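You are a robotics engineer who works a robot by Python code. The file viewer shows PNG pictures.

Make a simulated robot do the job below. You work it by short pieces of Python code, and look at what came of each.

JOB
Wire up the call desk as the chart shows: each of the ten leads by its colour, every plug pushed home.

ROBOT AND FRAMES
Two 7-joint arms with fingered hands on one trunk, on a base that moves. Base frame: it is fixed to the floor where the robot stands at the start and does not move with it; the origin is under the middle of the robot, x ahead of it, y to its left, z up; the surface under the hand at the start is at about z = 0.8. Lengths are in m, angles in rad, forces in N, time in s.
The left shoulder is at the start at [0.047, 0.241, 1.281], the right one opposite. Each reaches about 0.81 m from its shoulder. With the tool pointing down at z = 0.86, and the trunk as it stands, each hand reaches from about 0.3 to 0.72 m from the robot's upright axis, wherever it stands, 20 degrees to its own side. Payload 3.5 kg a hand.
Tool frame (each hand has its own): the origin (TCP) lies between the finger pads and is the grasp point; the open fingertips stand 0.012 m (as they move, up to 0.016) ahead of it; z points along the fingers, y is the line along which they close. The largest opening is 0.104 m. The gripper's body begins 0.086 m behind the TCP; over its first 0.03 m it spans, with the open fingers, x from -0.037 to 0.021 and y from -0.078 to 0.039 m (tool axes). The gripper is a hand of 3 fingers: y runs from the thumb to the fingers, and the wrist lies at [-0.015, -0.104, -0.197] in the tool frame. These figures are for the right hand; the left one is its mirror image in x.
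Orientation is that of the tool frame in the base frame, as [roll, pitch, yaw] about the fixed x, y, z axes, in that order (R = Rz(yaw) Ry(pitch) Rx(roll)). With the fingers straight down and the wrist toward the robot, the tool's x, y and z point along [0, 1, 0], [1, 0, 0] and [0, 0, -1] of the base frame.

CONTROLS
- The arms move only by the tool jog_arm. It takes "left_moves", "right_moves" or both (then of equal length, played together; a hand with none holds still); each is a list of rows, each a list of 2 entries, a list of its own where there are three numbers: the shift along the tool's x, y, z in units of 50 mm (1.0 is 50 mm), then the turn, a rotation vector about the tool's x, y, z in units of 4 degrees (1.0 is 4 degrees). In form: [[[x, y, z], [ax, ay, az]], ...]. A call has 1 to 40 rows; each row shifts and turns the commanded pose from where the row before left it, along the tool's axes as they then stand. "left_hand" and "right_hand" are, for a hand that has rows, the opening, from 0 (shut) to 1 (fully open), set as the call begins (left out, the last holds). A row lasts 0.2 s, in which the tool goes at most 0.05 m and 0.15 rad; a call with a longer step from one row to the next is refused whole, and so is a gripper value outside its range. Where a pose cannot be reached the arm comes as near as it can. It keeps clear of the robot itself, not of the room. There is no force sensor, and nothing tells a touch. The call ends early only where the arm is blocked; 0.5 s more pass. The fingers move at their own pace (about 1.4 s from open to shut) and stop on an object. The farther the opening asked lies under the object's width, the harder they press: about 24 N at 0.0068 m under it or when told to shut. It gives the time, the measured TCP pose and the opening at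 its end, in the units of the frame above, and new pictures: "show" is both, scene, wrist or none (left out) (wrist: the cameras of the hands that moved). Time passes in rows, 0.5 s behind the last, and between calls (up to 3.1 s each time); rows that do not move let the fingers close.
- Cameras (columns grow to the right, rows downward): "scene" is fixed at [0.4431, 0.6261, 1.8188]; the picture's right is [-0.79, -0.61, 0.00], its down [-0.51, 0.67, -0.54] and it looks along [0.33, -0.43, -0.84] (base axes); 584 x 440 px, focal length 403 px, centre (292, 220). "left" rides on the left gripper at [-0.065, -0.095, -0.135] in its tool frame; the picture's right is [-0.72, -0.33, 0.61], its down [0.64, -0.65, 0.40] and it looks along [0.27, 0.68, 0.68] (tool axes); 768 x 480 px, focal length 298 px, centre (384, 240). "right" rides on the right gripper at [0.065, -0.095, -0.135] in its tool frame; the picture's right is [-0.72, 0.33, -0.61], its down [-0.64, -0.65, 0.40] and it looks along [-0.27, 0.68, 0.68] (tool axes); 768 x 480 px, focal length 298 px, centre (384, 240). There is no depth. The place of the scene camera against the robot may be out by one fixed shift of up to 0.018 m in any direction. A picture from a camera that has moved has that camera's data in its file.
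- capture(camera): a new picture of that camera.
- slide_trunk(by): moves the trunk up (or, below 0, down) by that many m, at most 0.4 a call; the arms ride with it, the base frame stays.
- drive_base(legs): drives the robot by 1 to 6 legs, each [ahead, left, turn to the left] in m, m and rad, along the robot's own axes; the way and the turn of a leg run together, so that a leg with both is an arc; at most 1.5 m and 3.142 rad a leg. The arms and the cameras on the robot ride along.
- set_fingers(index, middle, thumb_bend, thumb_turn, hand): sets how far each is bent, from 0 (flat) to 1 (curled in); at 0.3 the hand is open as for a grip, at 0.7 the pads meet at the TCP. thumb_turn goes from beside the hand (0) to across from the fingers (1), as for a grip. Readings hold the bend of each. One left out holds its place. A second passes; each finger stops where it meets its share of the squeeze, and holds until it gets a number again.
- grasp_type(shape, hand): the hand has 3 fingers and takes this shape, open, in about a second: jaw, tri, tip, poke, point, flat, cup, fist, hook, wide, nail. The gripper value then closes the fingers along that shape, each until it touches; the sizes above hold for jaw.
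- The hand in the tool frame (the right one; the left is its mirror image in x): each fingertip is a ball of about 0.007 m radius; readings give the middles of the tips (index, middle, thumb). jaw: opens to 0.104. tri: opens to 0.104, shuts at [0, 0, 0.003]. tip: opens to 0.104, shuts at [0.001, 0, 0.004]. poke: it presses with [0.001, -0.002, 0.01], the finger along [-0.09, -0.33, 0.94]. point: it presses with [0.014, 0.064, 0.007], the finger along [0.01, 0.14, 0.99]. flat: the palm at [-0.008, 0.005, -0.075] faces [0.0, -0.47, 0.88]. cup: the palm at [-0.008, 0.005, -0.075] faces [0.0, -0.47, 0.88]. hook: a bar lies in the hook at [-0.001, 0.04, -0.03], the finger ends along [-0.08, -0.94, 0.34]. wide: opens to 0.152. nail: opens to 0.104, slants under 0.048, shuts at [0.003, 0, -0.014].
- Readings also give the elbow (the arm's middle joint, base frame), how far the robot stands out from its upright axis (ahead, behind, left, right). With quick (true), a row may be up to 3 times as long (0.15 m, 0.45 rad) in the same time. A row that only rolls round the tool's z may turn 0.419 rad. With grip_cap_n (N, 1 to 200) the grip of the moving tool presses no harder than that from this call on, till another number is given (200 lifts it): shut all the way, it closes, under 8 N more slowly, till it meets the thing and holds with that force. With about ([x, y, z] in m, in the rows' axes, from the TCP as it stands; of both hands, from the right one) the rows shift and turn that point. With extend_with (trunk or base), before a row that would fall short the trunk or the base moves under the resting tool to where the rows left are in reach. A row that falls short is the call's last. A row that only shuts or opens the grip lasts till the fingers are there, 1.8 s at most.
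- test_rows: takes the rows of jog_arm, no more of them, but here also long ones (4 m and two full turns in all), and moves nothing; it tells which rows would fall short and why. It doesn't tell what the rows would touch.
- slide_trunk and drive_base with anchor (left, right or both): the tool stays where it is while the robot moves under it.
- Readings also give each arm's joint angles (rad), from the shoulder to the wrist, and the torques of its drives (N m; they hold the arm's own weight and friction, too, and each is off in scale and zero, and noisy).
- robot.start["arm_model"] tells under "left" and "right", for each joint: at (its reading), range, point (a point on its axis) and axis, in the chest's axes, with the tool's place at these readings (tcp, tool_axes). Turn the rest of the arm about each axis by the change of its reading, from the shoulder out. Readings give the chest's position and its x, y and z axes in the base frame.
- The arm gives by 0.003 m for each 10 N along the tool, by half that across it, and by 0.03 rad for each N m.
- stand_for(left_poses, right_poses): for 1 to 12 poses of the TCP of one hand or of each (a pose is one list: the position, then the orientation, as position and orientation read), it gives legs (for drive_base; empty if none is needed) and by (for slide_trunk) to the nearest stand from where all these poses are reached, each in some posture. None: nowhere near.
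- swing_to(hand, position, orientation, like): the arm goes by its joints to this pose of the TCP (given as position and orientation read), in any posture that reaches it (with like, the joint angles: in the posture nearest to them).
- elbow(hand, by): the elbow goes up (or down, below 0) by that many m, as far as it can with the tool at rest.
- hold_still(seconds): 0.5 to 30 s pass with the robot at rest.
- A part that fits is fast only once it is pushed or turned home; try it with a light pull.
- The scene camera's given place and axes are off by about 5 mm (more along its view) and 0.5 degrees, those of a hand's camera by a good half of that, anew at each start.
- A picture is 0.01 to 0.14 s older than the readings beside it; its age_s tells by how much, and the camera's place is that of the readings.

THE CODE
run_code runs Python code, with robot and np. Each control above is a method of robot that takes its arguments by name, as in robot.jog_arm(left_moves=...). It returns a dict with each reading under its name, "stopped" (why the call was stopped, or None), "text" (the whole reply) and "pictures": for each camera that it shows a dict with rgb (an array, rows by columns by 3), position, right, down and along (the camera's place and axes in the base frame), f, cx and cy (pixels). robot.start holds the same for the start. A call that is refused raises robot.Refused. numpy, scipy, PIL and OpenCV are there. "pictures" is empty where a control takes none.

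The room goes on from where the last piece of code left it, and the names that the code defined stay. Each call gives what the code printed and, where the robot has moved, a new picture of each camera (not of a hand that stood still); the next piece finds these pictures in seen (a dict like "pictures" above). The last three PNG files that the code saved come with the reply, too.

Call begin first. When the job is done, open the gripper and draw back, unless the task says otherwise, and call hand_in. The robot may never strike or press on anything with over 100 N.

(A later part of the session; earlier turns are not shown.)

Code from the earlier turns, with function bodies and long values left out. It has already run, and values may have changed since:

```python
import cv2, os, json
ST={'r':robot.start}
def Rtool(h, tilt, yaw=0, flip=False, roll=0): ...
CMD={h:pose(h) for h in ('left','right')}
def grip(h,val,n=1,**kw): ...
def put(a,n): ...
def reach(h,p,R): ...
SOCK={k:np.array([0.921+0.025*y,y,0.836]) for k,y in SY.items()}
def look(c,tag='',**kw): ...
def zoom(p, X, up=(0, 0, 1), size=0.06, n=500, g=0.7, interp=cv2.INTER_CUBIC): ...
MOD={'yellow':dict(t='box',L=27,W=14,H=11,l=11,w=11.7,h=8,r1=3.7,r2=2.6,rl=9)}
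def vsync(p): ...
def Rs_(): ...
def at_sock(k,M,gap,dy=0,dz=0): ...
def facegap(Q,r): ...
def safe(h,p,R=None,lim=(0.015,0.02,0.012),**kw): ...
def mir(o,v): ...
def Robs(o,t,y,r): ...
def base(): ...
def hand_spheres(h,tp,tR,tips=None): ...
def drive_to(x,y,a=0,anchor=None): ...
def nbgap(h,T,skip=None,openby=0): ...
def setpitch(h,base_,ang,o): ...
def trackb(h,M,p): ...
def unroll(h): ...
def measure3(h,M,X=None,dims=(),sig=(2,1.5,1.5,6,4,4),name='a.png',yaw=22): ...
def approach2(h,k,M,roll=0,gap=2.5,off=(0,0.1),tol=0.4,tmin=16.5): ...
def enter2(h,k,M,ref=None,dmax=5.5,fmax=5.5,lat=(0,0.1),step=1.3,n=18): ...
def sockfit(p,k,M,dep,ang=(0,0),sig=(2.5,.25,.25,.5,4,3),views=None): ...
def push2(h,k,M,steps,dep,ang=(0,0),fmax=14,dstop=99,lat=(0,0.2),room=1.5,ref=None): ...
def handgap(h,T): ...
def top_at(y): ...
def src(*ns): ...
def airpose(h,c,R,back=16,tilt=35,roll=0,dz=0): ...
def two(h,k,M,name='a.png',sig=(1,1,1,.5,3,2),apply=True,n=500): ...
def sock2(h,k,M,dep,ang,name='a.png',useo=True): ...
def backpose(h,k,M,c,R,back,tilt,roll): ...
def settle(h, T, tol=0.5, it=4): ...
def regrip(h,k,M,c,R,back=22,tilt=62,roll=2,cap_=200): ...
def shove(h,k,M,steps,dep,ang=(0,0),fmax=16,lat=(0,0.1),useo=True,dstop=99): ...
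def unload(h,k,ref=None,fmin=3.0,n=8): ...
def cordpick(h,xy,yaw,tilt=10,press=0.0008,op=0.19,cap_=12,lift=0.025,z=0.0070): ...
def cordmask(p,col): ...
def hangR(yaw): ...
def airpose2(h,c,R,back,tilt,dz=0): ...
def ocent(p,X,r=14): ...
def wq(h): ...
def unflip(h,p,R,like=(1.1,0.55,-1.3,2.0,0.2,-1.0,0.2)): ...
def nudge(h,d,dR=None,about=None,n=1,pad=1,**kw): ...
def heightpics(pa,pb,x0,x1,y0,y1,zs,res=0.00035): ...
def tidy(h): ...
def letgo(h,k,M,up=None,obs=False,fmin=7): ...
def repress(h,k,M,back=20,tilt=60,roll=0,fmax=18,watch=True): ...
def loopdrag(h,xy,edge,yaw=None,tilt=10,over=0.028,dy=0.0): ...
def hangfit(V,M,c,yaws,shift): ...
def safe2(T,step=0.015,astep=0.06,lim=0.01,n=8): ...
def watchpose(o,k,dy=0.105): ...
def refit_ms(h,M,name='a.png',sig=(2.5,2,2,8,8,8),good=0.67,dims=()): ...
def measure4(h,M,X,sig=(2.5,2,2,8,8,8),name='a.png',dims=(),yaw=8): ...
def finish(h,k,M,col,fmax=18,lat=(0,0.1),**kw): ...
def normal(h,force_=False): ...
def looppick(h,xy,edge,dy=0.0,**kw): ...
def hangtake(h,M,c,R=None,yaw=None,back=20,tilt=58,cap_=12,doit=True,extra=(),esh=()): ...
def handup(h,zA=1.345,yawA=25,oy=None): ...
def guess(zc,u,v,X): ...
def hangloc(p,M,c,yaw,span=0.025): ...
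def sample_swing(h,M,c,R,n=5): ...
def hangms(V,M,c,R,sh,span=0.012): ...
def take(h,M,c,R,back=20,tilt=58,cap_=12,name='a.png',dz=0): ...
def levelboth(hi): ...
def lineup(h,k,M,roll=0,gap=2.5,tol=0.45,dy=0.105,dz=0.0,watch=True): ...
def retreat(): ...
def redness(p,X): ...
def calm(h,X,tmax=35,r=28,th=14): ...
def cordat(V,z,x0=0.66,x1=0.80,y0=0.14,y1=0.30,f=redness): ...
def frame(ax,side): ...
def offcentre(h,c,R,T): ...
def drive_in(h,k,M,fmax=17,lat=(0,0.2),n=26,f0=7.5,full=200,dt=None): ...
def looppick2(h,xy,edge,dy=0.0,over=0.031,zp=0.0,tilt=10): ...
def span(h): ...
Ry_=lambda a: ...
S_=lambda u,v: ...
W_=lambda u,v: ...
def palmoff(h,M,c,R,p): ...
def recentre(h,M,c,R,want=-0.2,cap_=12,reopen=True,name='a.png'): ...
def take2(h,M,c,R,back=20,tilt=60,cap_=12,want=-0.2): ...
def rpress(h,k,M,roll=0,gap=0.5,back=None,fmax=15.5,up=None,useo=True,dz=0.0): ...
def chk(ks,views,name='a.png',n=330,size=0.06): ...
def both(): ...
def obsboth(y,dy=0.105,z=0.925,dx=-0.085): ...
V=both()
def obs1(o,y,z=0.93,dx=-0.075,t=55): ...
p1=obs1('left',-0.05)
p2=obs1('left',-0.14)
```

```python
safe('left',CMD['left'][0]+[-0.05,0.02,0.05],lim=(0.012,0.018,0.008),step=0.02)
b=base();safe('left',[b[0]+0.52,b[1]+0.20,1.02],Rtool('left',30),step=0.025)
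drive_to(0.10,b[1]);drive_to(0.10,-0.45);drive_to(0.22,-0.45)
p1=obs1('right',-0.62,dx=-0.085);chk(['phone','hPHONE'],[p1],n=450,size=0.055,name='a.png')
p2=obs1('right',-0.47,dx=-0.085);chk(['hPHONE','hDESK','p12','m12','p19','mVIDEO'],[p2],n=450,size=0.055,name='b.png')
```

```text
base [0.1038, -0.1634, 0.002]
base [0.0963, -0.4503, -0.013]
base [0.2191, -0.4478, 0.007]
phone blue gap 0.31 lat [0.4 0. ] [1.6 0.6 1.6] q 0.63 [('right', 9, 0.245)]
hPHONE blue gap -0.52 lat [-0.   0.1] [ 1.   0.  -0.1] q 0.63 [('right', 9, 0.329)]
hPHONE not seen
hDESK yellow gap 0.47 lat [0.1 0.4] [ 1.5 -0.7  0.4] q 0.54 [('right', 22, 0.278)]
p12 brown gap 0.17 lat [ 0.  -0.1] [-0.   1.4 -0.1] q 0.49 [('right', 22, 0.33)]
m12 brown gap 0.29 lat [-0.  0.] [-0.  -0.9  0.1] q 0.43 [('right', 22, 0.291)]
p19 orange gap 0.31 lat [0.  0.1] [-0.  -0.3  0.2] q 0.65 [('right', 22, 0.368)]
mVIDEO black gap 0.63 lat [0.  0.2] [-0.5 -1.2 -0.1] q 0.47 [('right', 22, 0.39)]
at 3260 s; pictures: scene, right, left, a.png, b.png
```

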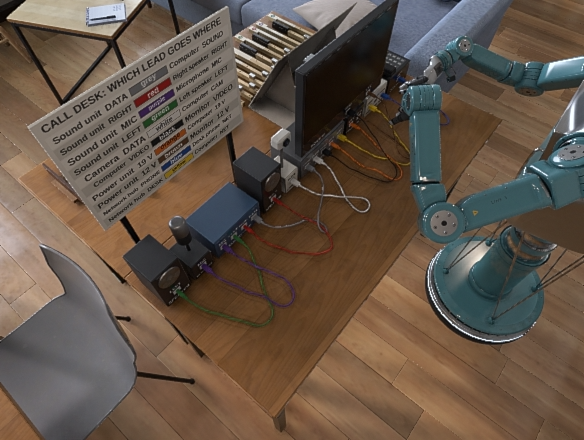

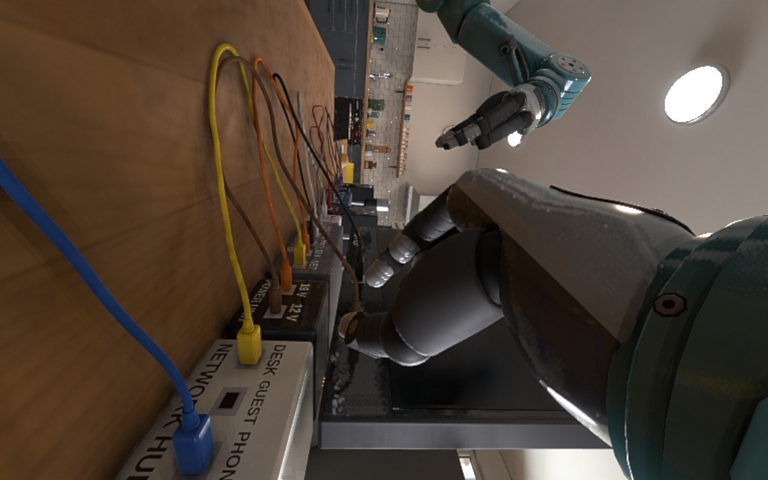

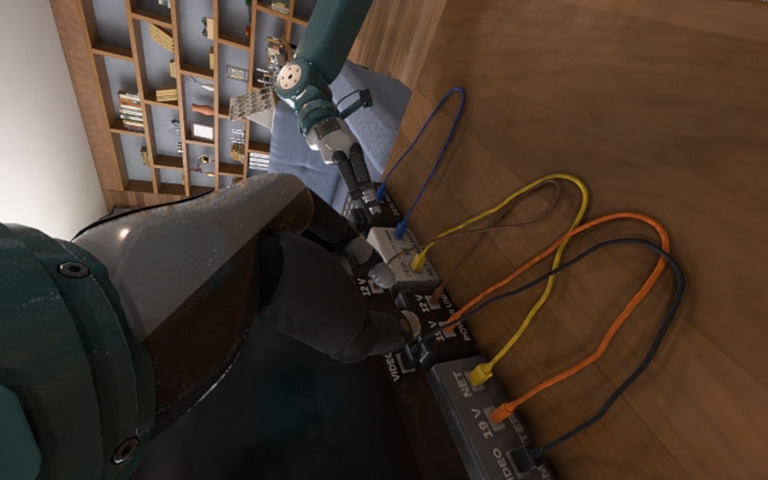

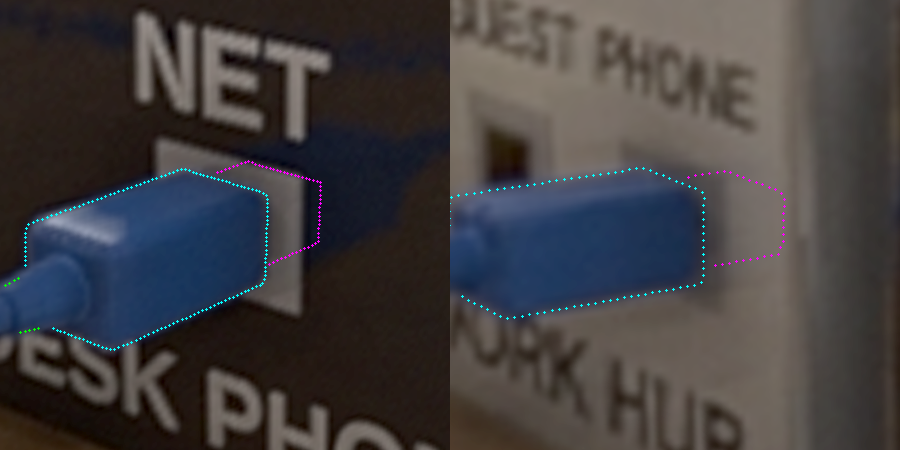

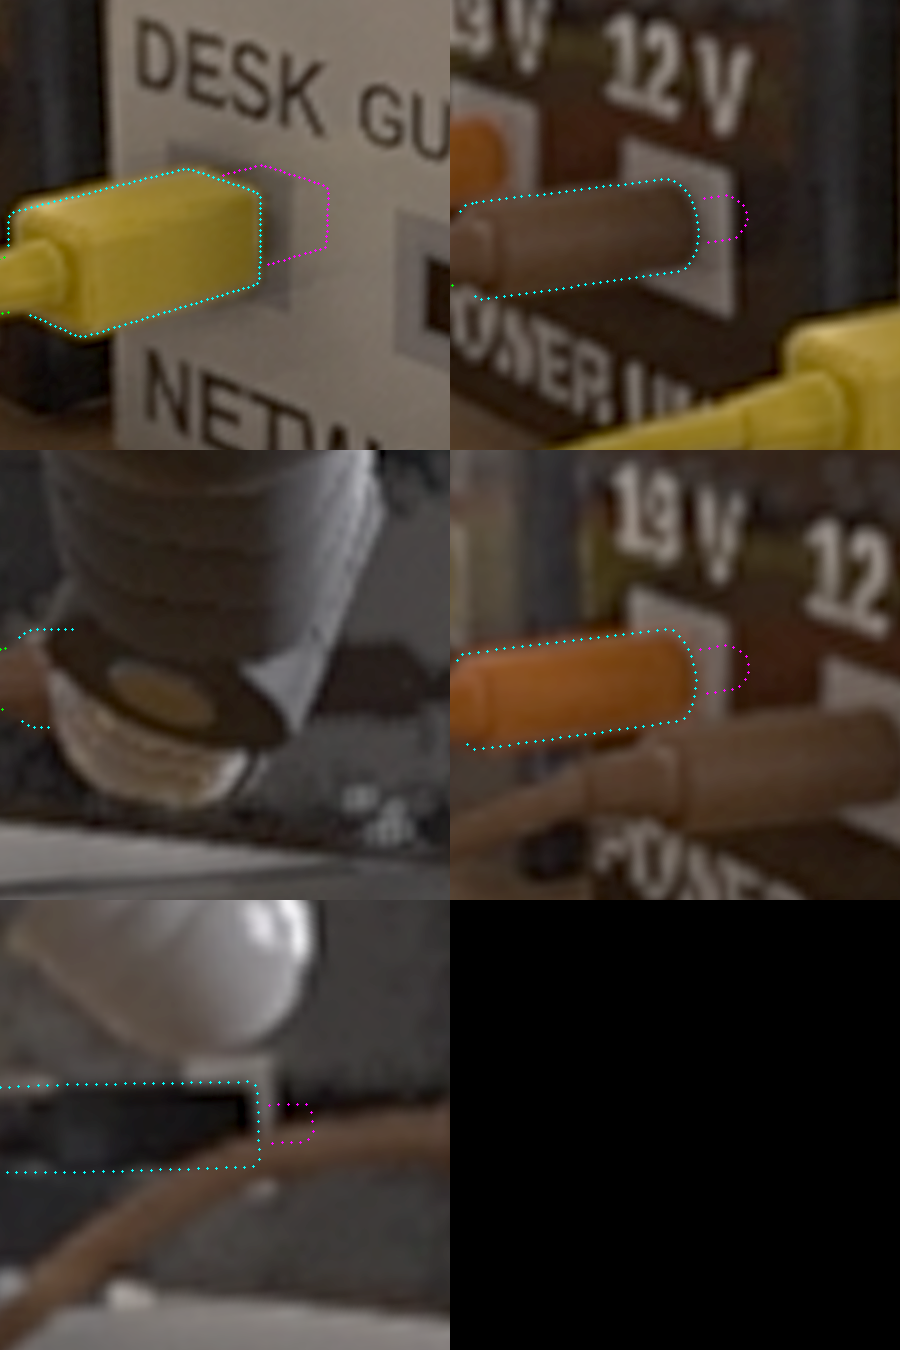

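```python
safe('right',CMD['right'][0]+[0,0.0,0.06],lim=(0.012,0.018,0.008),step=0.015)
safe('right',CMD['right'][0]+[0.0,0.04,0.01],lim=(0.012,0.018,0.008),step=0.015)
print(reach('left',np.array([0.825,-0.25,1.005]),Robs('left',55,-25,-20)))
safe('left',[0.79,-0.24,1.02],Robs('left',55,-25,-20),lim=(0.012,0.018,0.008),step=0.02)
safe('left',[0.825,-0.25,1.005],Robs('left',55,-25,-20),lim=(0.012,0.018,0.008),step=0.015)
V=both();chk(['mVIDEO','m12'],V,n=450,size=0.055)
put(np.vstack([np.hstack([zoom(p,SOCK[k]+[-0.012,0,0],size=0.05,n=500,g=0.55)['rgb'] for p in V]) for k in('mVIDEO','m12')]),'b.png')
```

```text
(True, 'every row is in reach\nleft fingertips at the last pose, as now bent (base frame): [[0.821, -0.269, 1.01], [0.801, -0.222, 1.038], [0.835, -0.236, 0.998]]')
mVIDEO black gap 0.81 lat [0.1 0.1] [ 0.8 -0.1  0.1] q 0.36 [('left', 22, 0.269), ('right', 24, 0.361)]
m12 brown gap 0.37 lat [-0.1 -0. ] [-0.  -1.1  0.3] q 0.65 [('left', 22, 0.358), ('right', 24, 0.269)]
at 3265 s; pictures: scene, right, left, a.png, b.png
```

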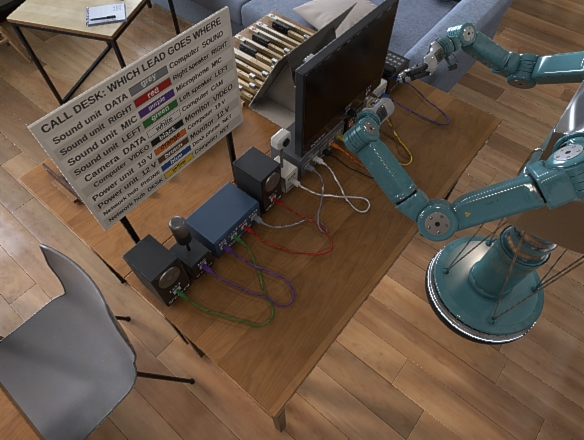

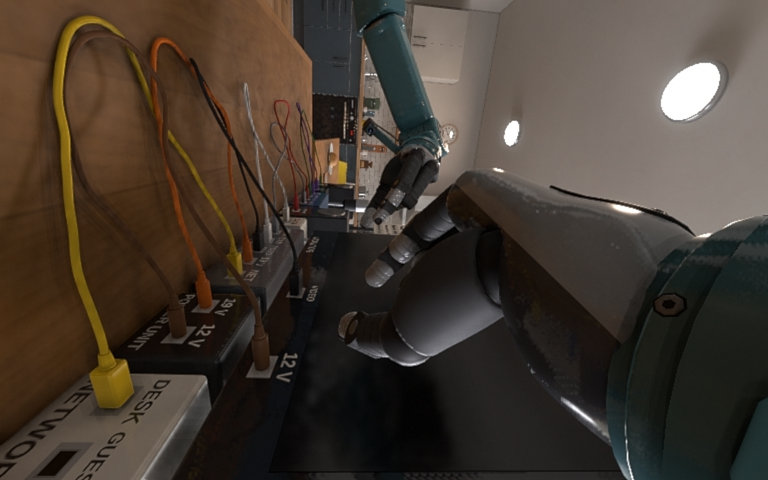

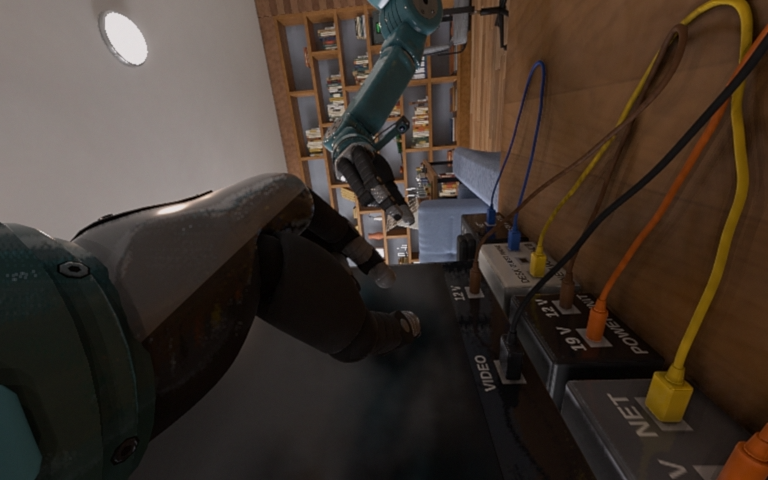

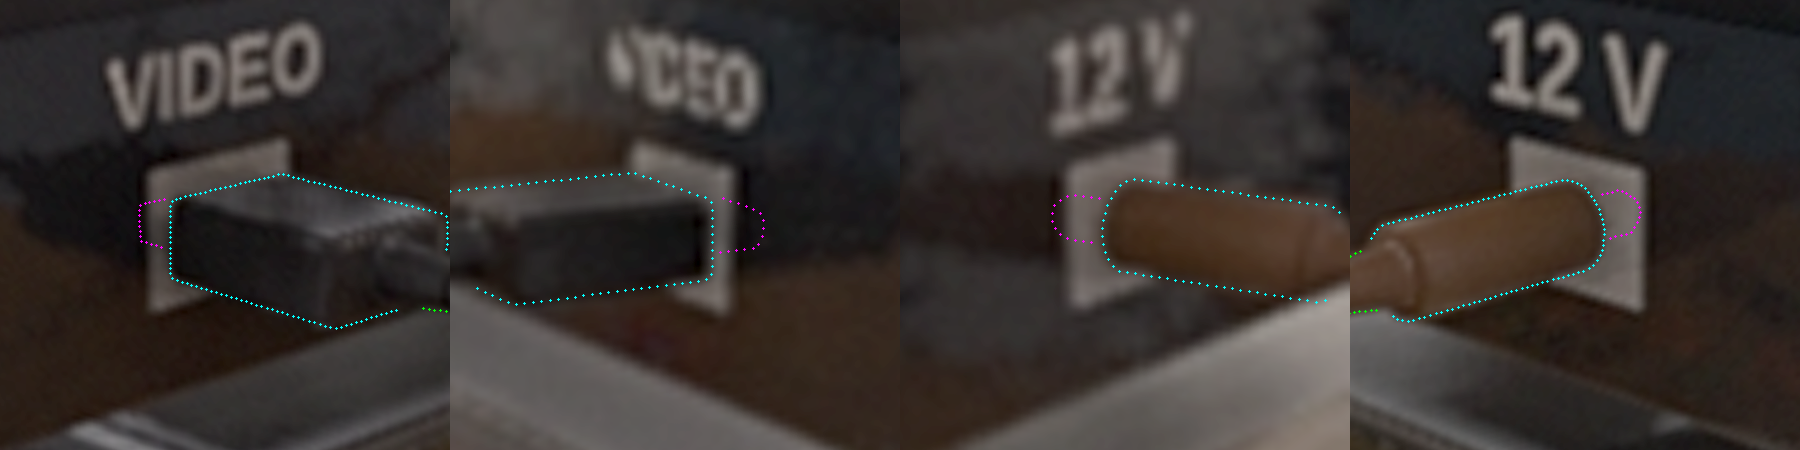

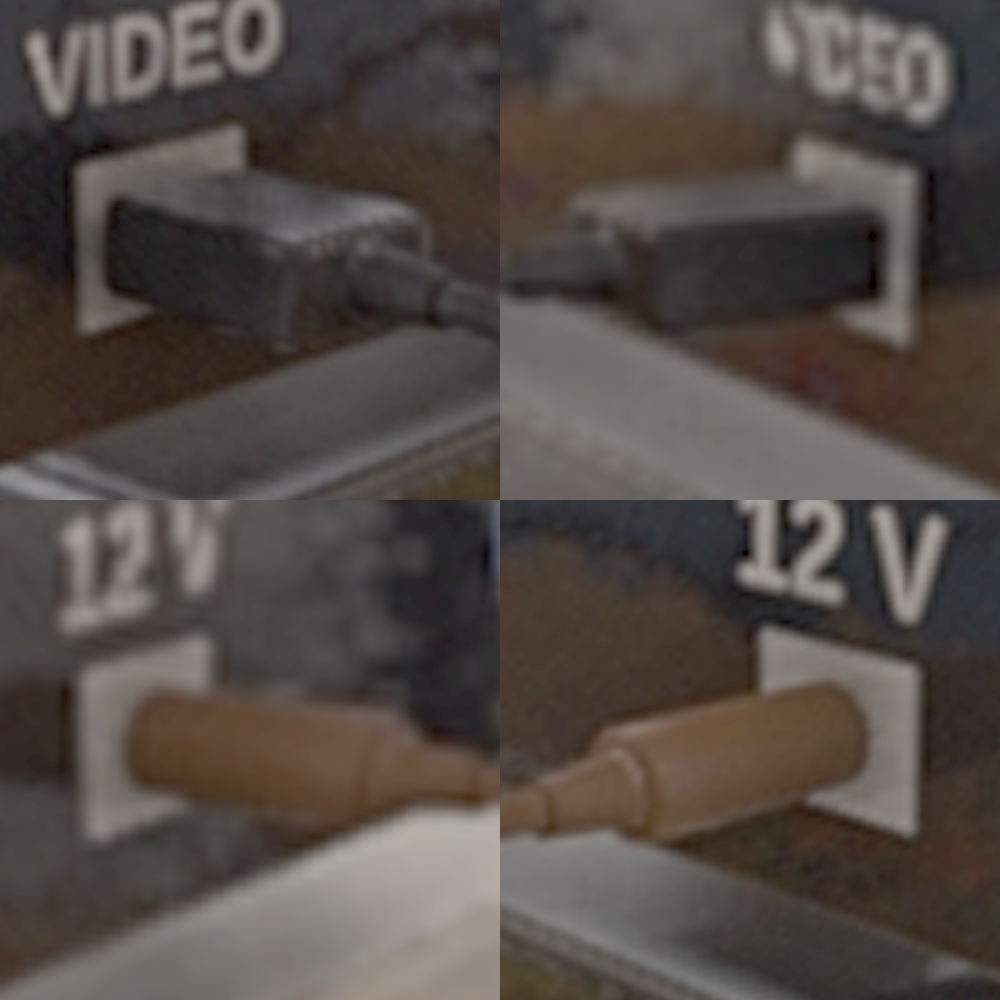

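```python
retreat();drive_to(0.10,-0.32);drive_to(0.235,-0.32)
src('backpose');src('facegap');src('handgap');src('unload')
M=MOD['black'];k='mVIDEO'
c=at_sock(k,M,-M['l']+0.5)
for h in('left','right'):
    T=backpose(h,k,M,c,Rs_(),20,60,0);Q,r=hand_spheres(h,*T,tips=ST['r'][h+'_fingertips'])
    print(h,T[0],'face',facegap(Q,r),handgap(h,T),nbgap(h,T,skip=k,openby=0.004),reach(h,*T)[0],ST['r'][h+'_joint angles'])
```

```text
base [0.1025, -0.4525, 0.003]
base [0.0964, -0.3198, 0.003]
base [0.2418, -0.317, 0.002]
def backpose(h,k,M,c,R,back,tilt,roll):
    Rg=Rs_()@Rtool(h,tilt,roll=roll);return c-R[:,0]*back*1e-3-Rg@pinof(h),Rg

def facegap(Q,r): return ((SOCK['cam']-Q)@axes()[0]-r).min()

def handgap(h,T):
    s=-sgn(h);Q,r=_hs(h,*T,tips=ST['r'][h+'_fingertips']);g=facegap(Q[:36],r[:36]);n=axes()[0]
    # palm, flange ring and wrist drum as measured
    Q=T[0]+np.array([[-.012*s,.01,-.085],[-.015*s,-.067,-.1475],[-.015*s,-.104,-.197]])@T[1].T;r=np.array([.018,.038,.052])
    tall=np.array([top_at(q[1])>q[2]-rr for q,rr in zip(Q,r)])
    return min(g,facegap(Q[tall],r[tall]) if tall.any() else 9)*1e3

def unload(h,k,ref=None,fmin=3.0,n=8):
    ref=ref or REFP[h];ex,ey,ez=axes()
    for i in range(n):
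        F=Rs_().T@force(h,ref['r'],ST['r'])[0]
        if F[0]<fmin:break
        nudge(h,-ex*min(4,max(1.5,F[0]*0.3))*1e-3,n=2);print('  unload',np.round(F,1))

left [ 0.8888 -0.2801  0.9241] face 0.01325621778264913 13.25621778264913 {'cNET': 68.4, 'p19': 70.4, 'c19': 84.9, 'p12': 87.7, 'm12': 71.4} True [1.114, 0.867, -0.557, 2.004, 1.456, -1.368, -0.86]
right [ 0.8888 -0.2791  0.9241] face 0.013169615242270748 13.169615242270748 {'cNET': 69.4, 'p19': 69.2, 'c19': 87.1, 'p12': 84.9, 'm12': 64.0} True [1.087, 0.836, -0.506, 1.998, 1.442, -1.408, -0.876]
at 3277 s; pictures: scene, right, left
```

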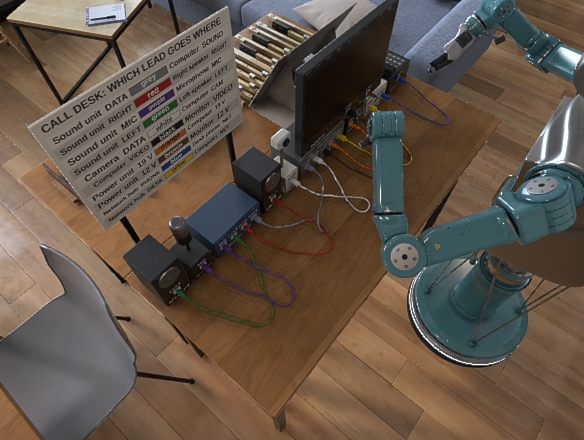

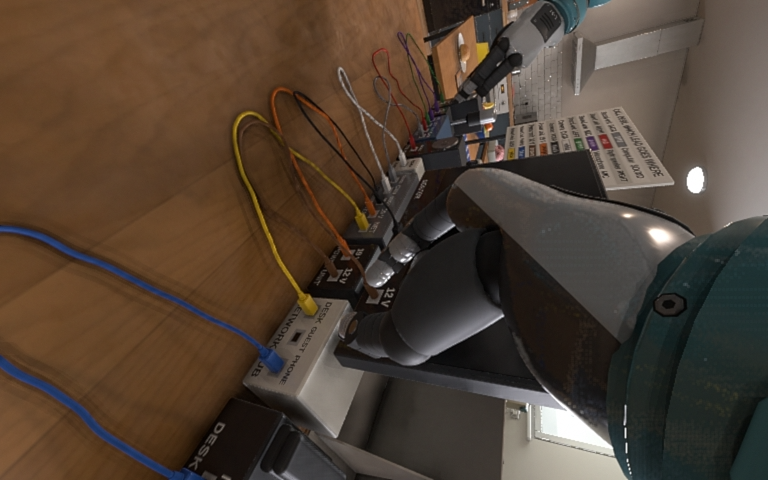

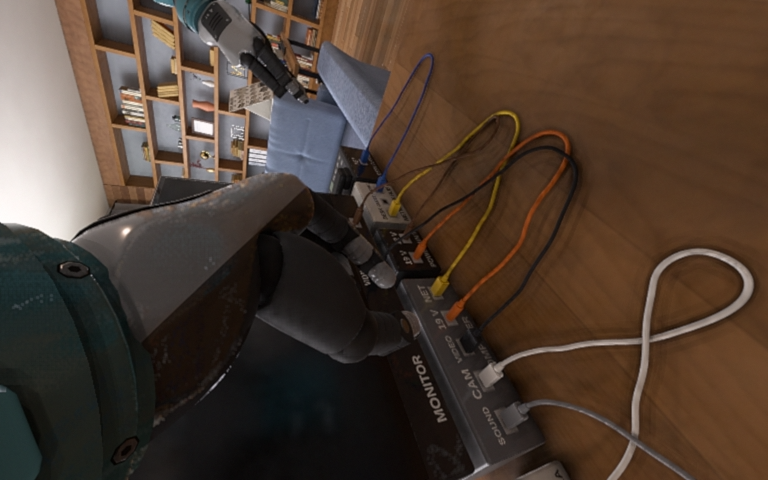

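```python
h='left'
safe('right',SOCK[k]+[-0.085,-0.115,0.08],Robs('right',50,-25,-20),lim=(0.010,0.018,0.006),step=0.02)
T=backpose(h,k,M,c,Rs_(),20,60,0)
safe(h,T[0]+[-0.05,0.0,0.065],T[1],lim=(0.010,0.018,0.006),step=0.02,grip=(M['W']+8)/104)
p=look(h);print(p['nk']);vsync(p) if p['nk']>=8 else None
p=regrip(h,k,M,c,Rs_(),back=20,tilt=60,roll=0,cap_=200);print('span',span(h))
```

```text
35
err [ 0.6 -0.1  0.8] 27
w 0.0145 [0.0001, 0.0143, 0.0049] [0.0004, -0.0158, 0.0025]
span 30.1
at 3289 s; pictures: scene, right, left
```

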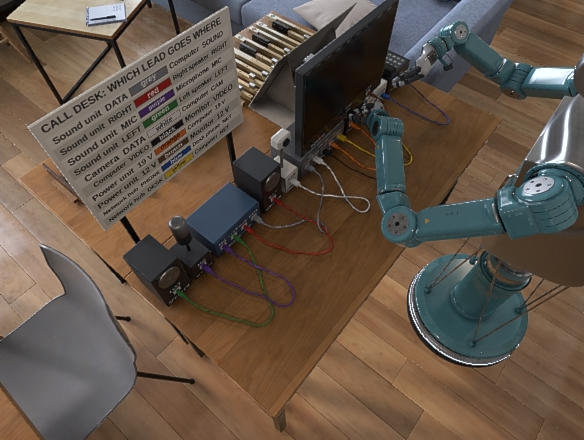

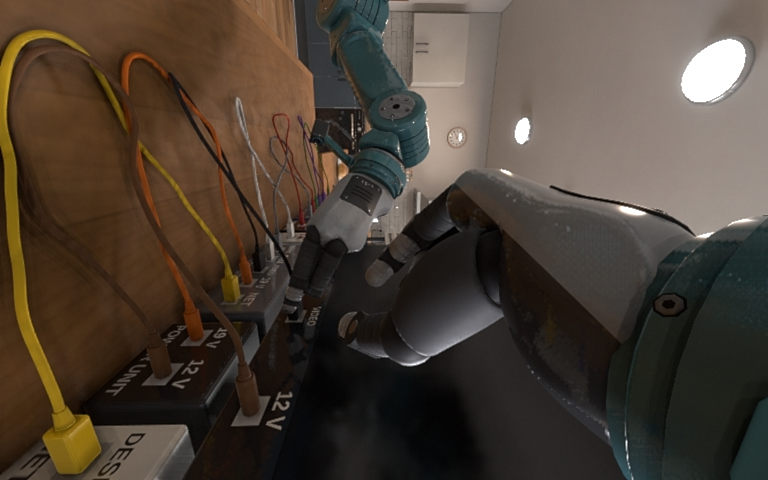

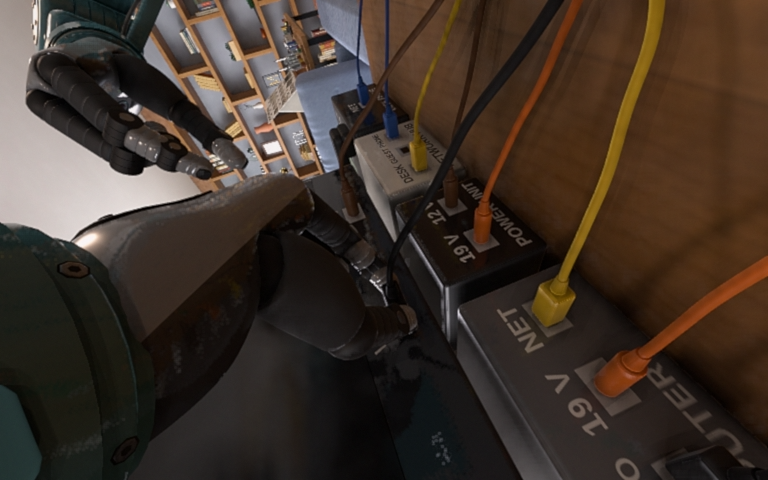

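```python
w0=look('right')
dep,ang,F=shove(h,k,M,[2.0]*10,M['l']-0.5,(0,0),fmax=18,useo=True)
w1=look('right')
g=letgo(h,k,M)
put(np.hstack([zoom(p,SOCK[k]+[-0.006,0,0],size=0.035,n=500,g=0.55)['rgb'] for p in (w0,w1,look('right'))]),'b.png')
```

```text
pinch [-19.4   0.2   0.3] depth 8.8 [-0.9 -1.4] q 0.37 F [ 3.7 -0.6  1. ] w 0.0145 x -0.0003 0.0004 span 28.8
pinch [-19.1  -0.    0.3] depth 8.5 [-0.7 -2.1] q 0.37 F [ 5.  -0.5  0.9] w 0.0148 x -0.0003 0.0004 span 28.8
pinch [-18.7  -0.2   0.4] depth 8.8 [-1.  -1.2] q 0.34 F [10.3 -1.8  0.8] w 0.0152 x -0.0003 -0.0009 span 28.2
pinch [-18.4  -0.2   0.4] depth 8.8 [-0.8 -1.4] q 0.35 F [13.2 -2.   0.6] w 0.0154 x -0.0003 -0.0009 span 28.2
pinch [-18.   -0.4   0.5] depth 8.6 [-0.6 -1.6] q 0.35 F [16.8 -3.   0.4] w 0.0158 x -0.0016 -0.0009 span 28.1
pinch [-17.1  -0.9   0.3] depth 8.5 [-0.1 -1.8] q 0.36 F [16.8 -2.   0.2] w 0.016 x -0.0009 -0.001 span 27.4
pinch [-15.6  -0.9   0.3] depth 8.5 [-0.1 -2. ] q 0.39 F [17.9 -1.3 -0.5] w 0.016 x -0.0009 -0.0029 span 27.6
pinch [-13.   -0.9   0.3] depth 8.5 [-0.8 -2.2] q 0.31 F [19.7 -2.4 -1.1] w 0.016 x -0.0009 -0.0029 span 27.6
  unload [19.7 -2.4 -1.1]
  unload [9.4 1.2 0.2]
mVIDEO tip rel mm (in,left,up) [8.63 0.5  0.09] roll,pitch(down+),yaw [-0.5  0.1  1.9]
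GAP 0.47 q 0.41 35 23
at 3299 s; pictures: scene, left, a.png, b.png
```

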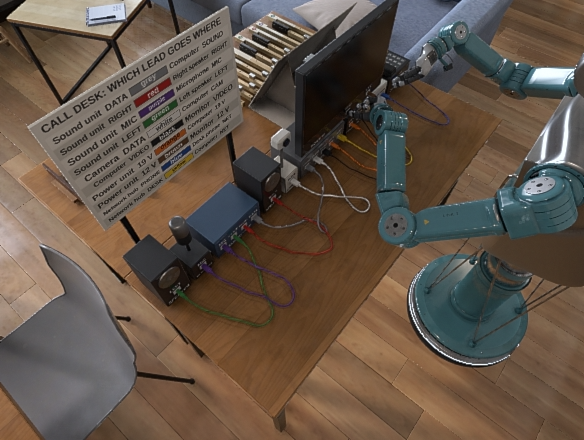

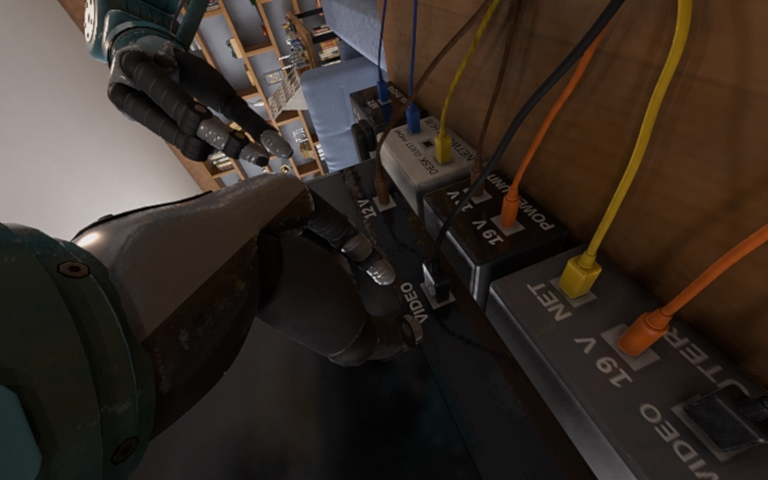

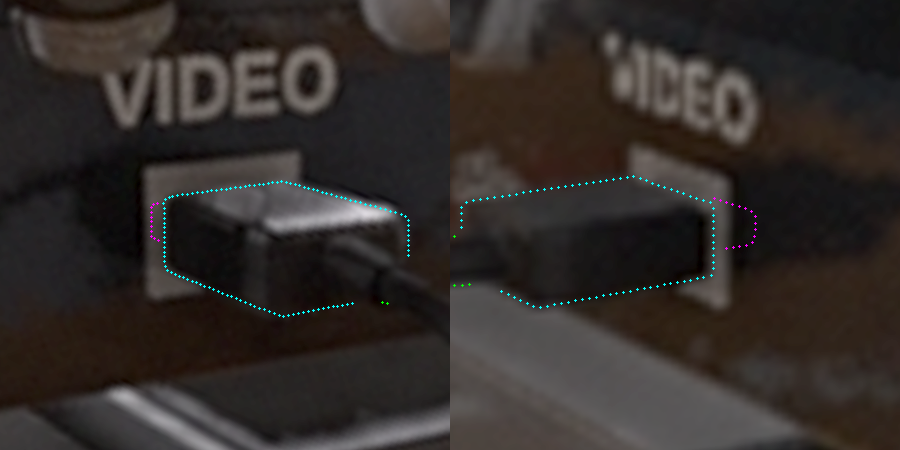

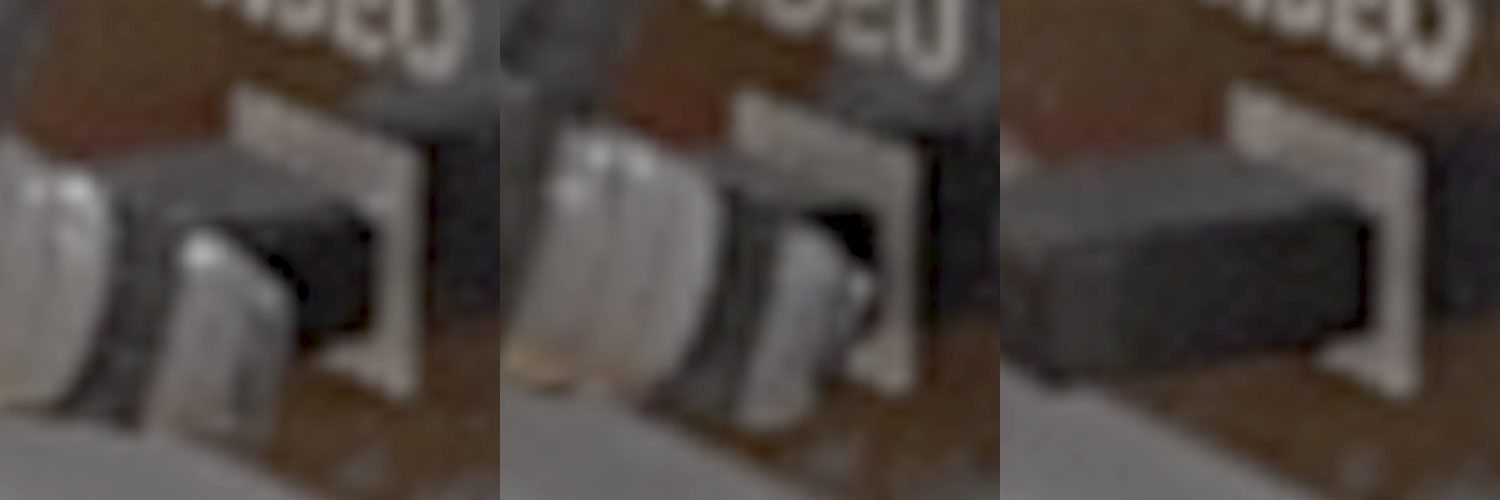

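```python
safe('left',CMD['left'][0]+[-0.03,0.0,0.03],lim=(0.002,0.008,0.004),step=0.015)
retreat();drive_to(0.05,0.0)
for hh in('left','right'):grip(hh,1.0,n=6,grip_cap_n=200)
robot.hold_still(seconds=3)
s=robot.capture(camera='scene')['pictures']['scene'];s0=robot.start['pictures']['scene']
put(np.hstack([cv2.resize(x['rgb'],None,fx=1.7,fy=1.7,interpolation=cv2.INTER_CUBIC) for x in(s0,s)]),'a.png')
d=np.abs(s['rgb'].astype(int)-s0['rgb'].astype(int)).max(2);put(cv2.resize(np.clip(d*4,0,255).astype(np.uint8),None,fx=2,fy=2),'b.png')
put(cv2.resize(s['rgb'][0:345,20:470],None,fx=3.6,fy=3.6,interpolation=cv2.INTER_CUBIC),'c.png')
print(base(),ST['r']['left_gripper_width'],ST['r']['right_gripper_width'],CMD['left'][0],CMD['right'][0])
```

```text
base [0.1022, -0.3179, -0.001]
base [0.0551, -0.0067, -0.002]
[ 0.0567 -0.0021 -0.006 ] 0.1 0.0917 [0.5752 0.1964 1.0193] [ 0.5718 -0.2057  1.0209]
at 3323 s; pictures: scene, right, left, a.png, b.png, c.png
```

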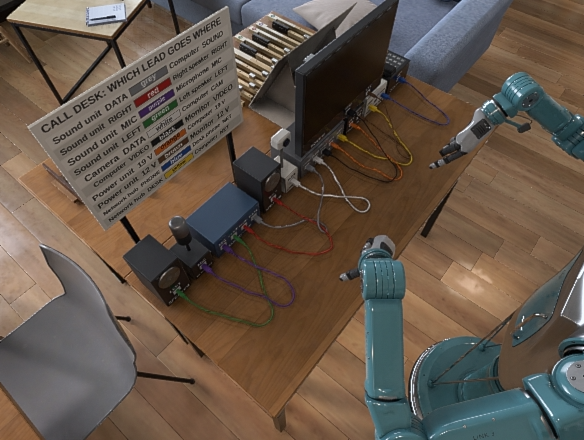

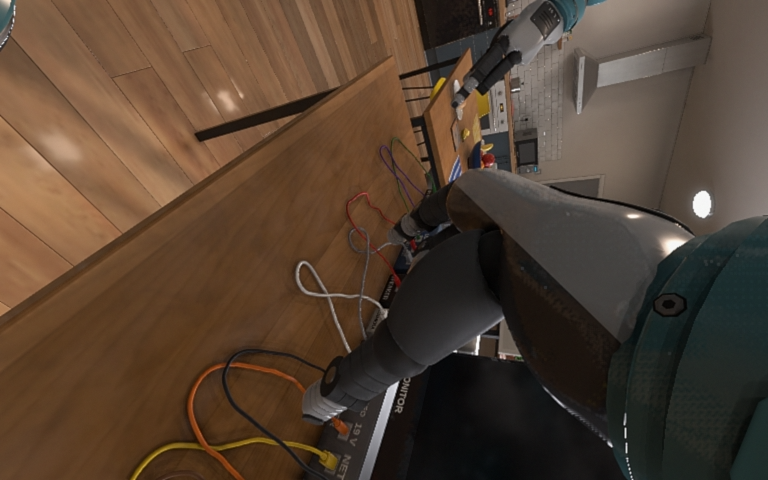

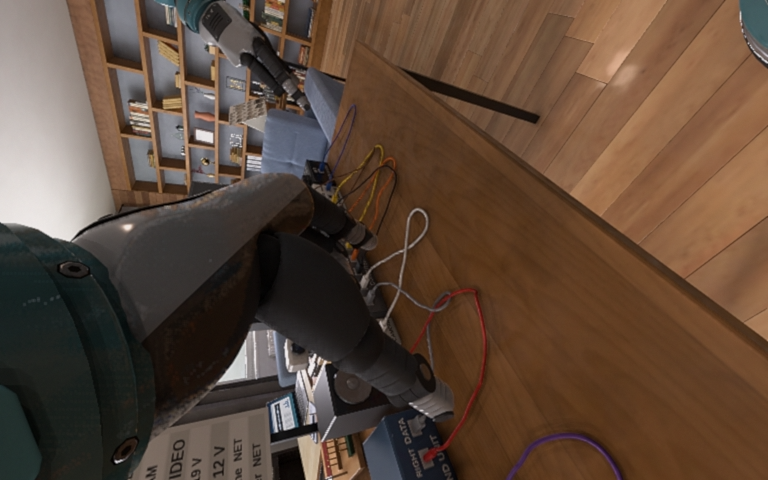

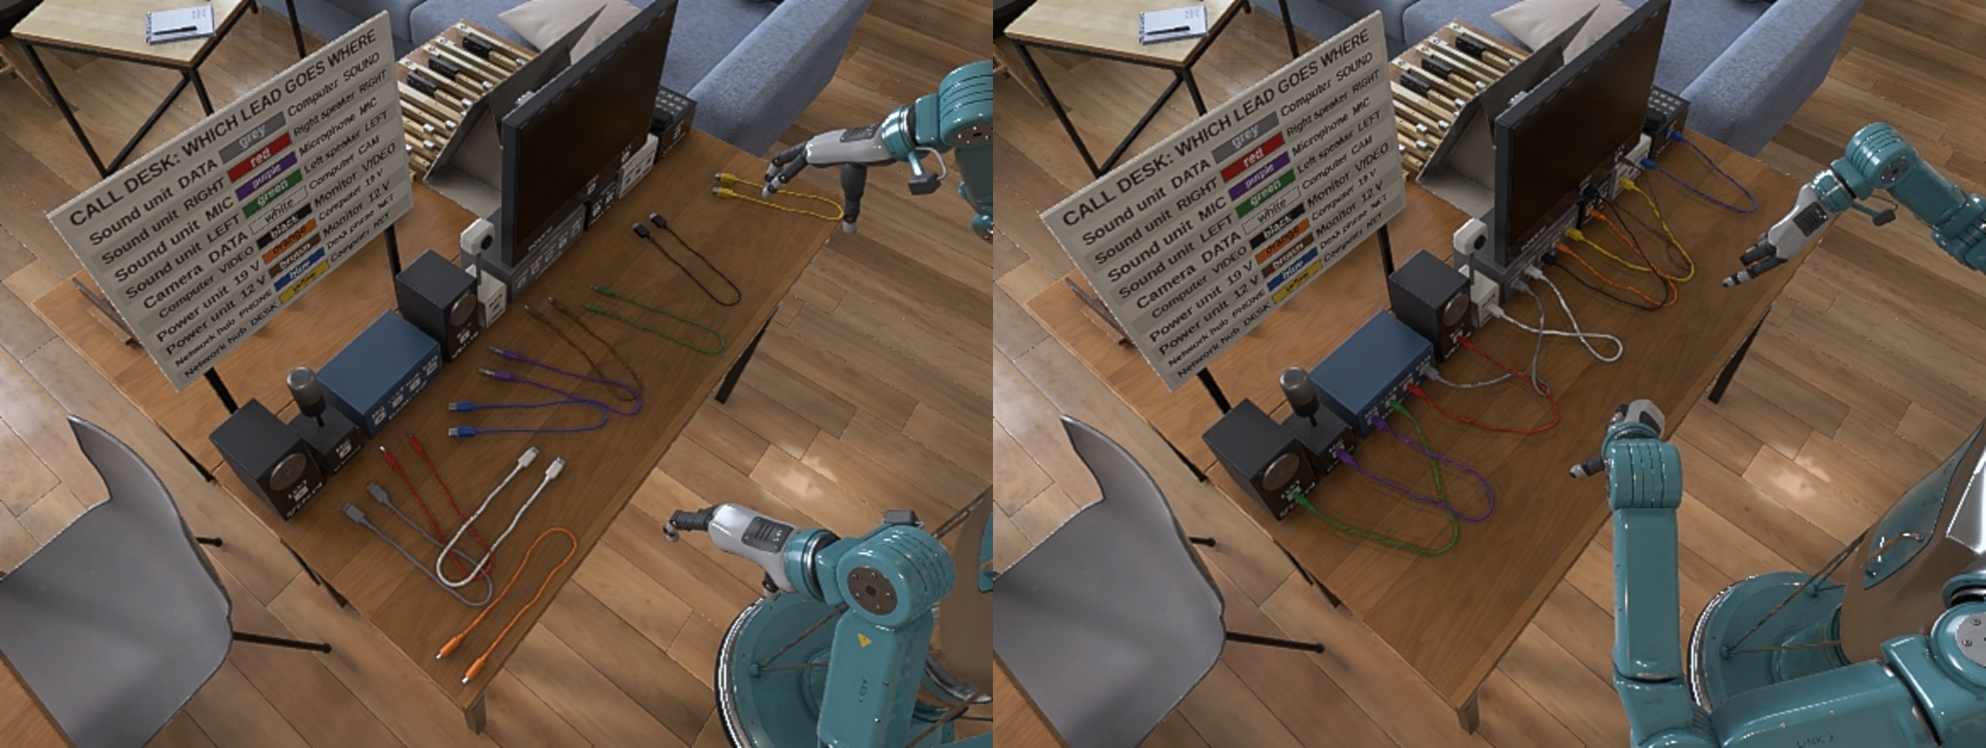

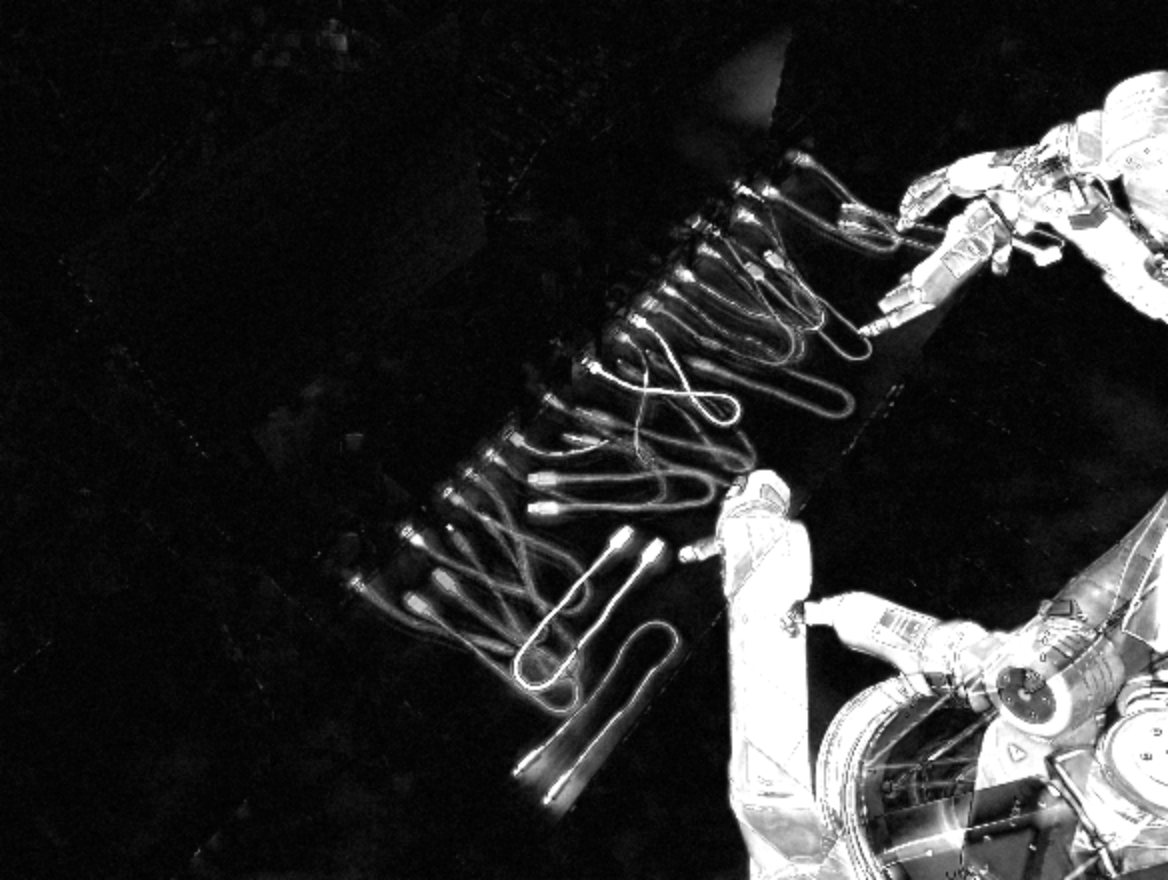

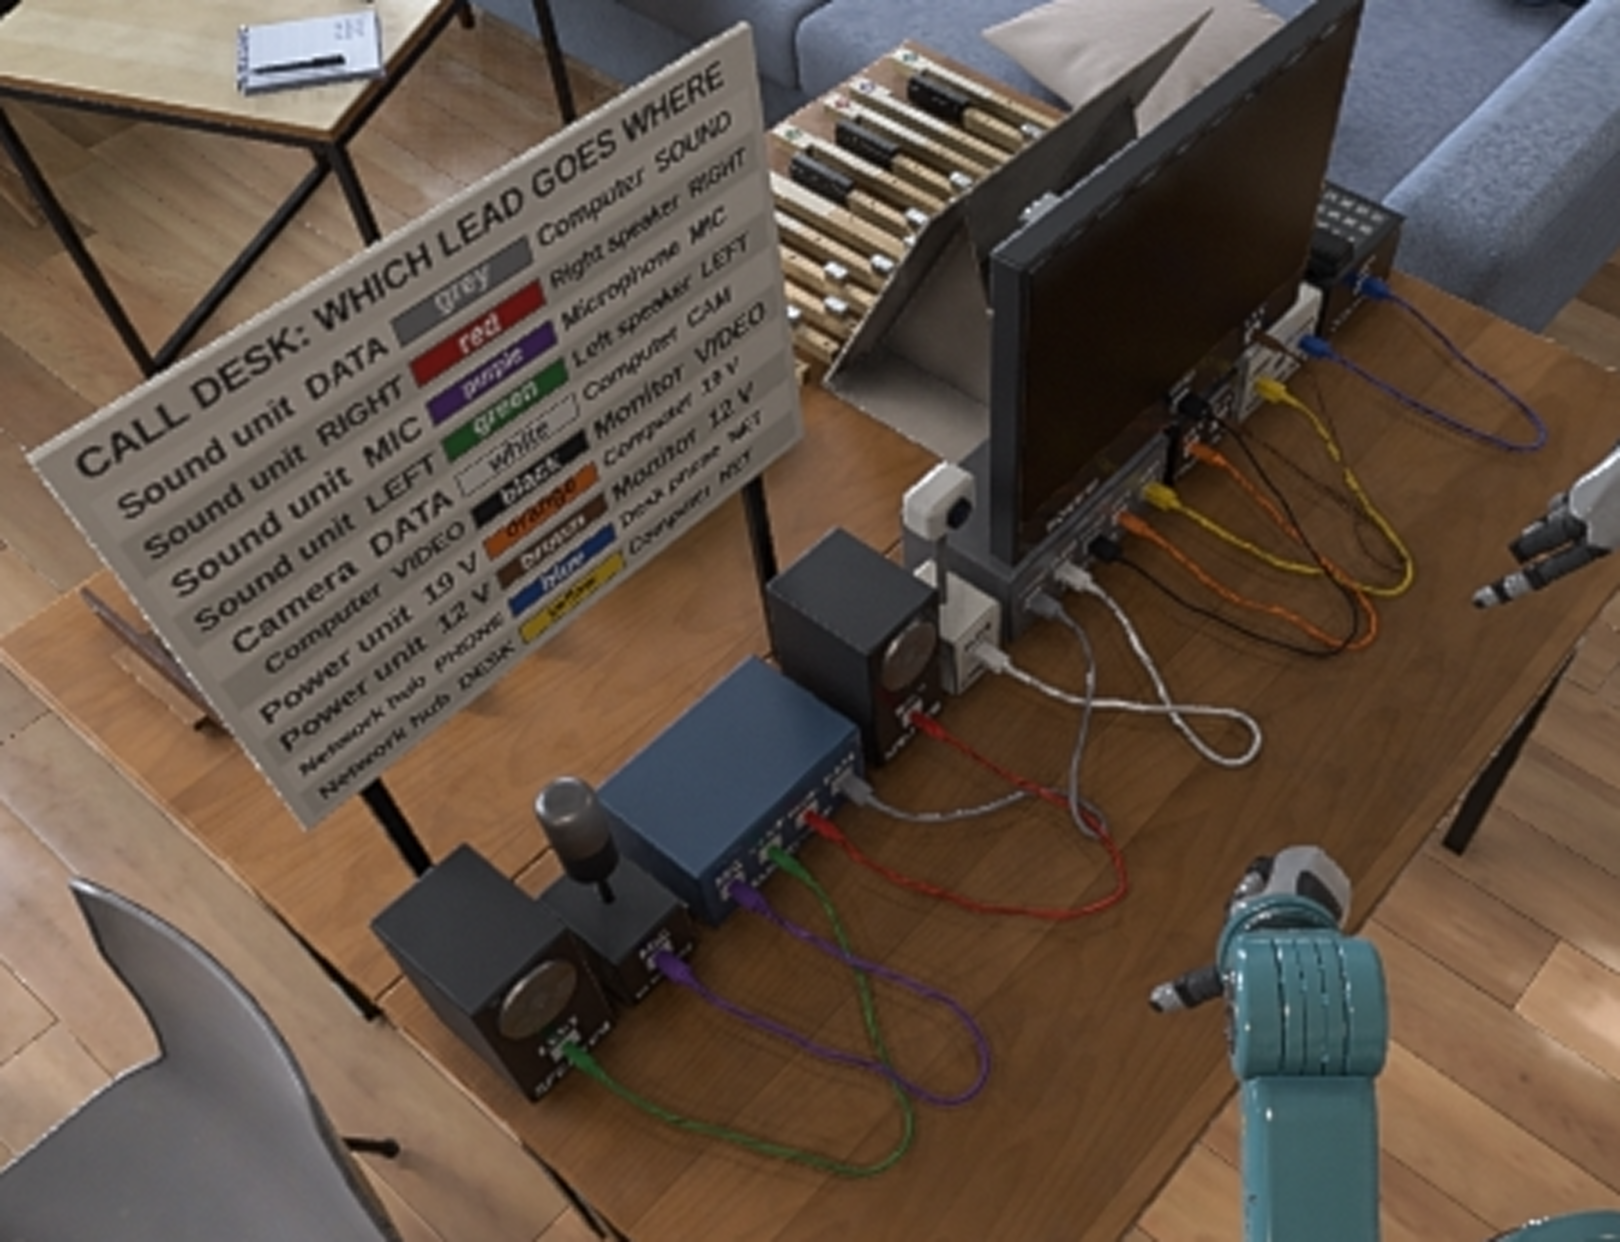

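Request:
hand_in()

```text
Handed in.
```

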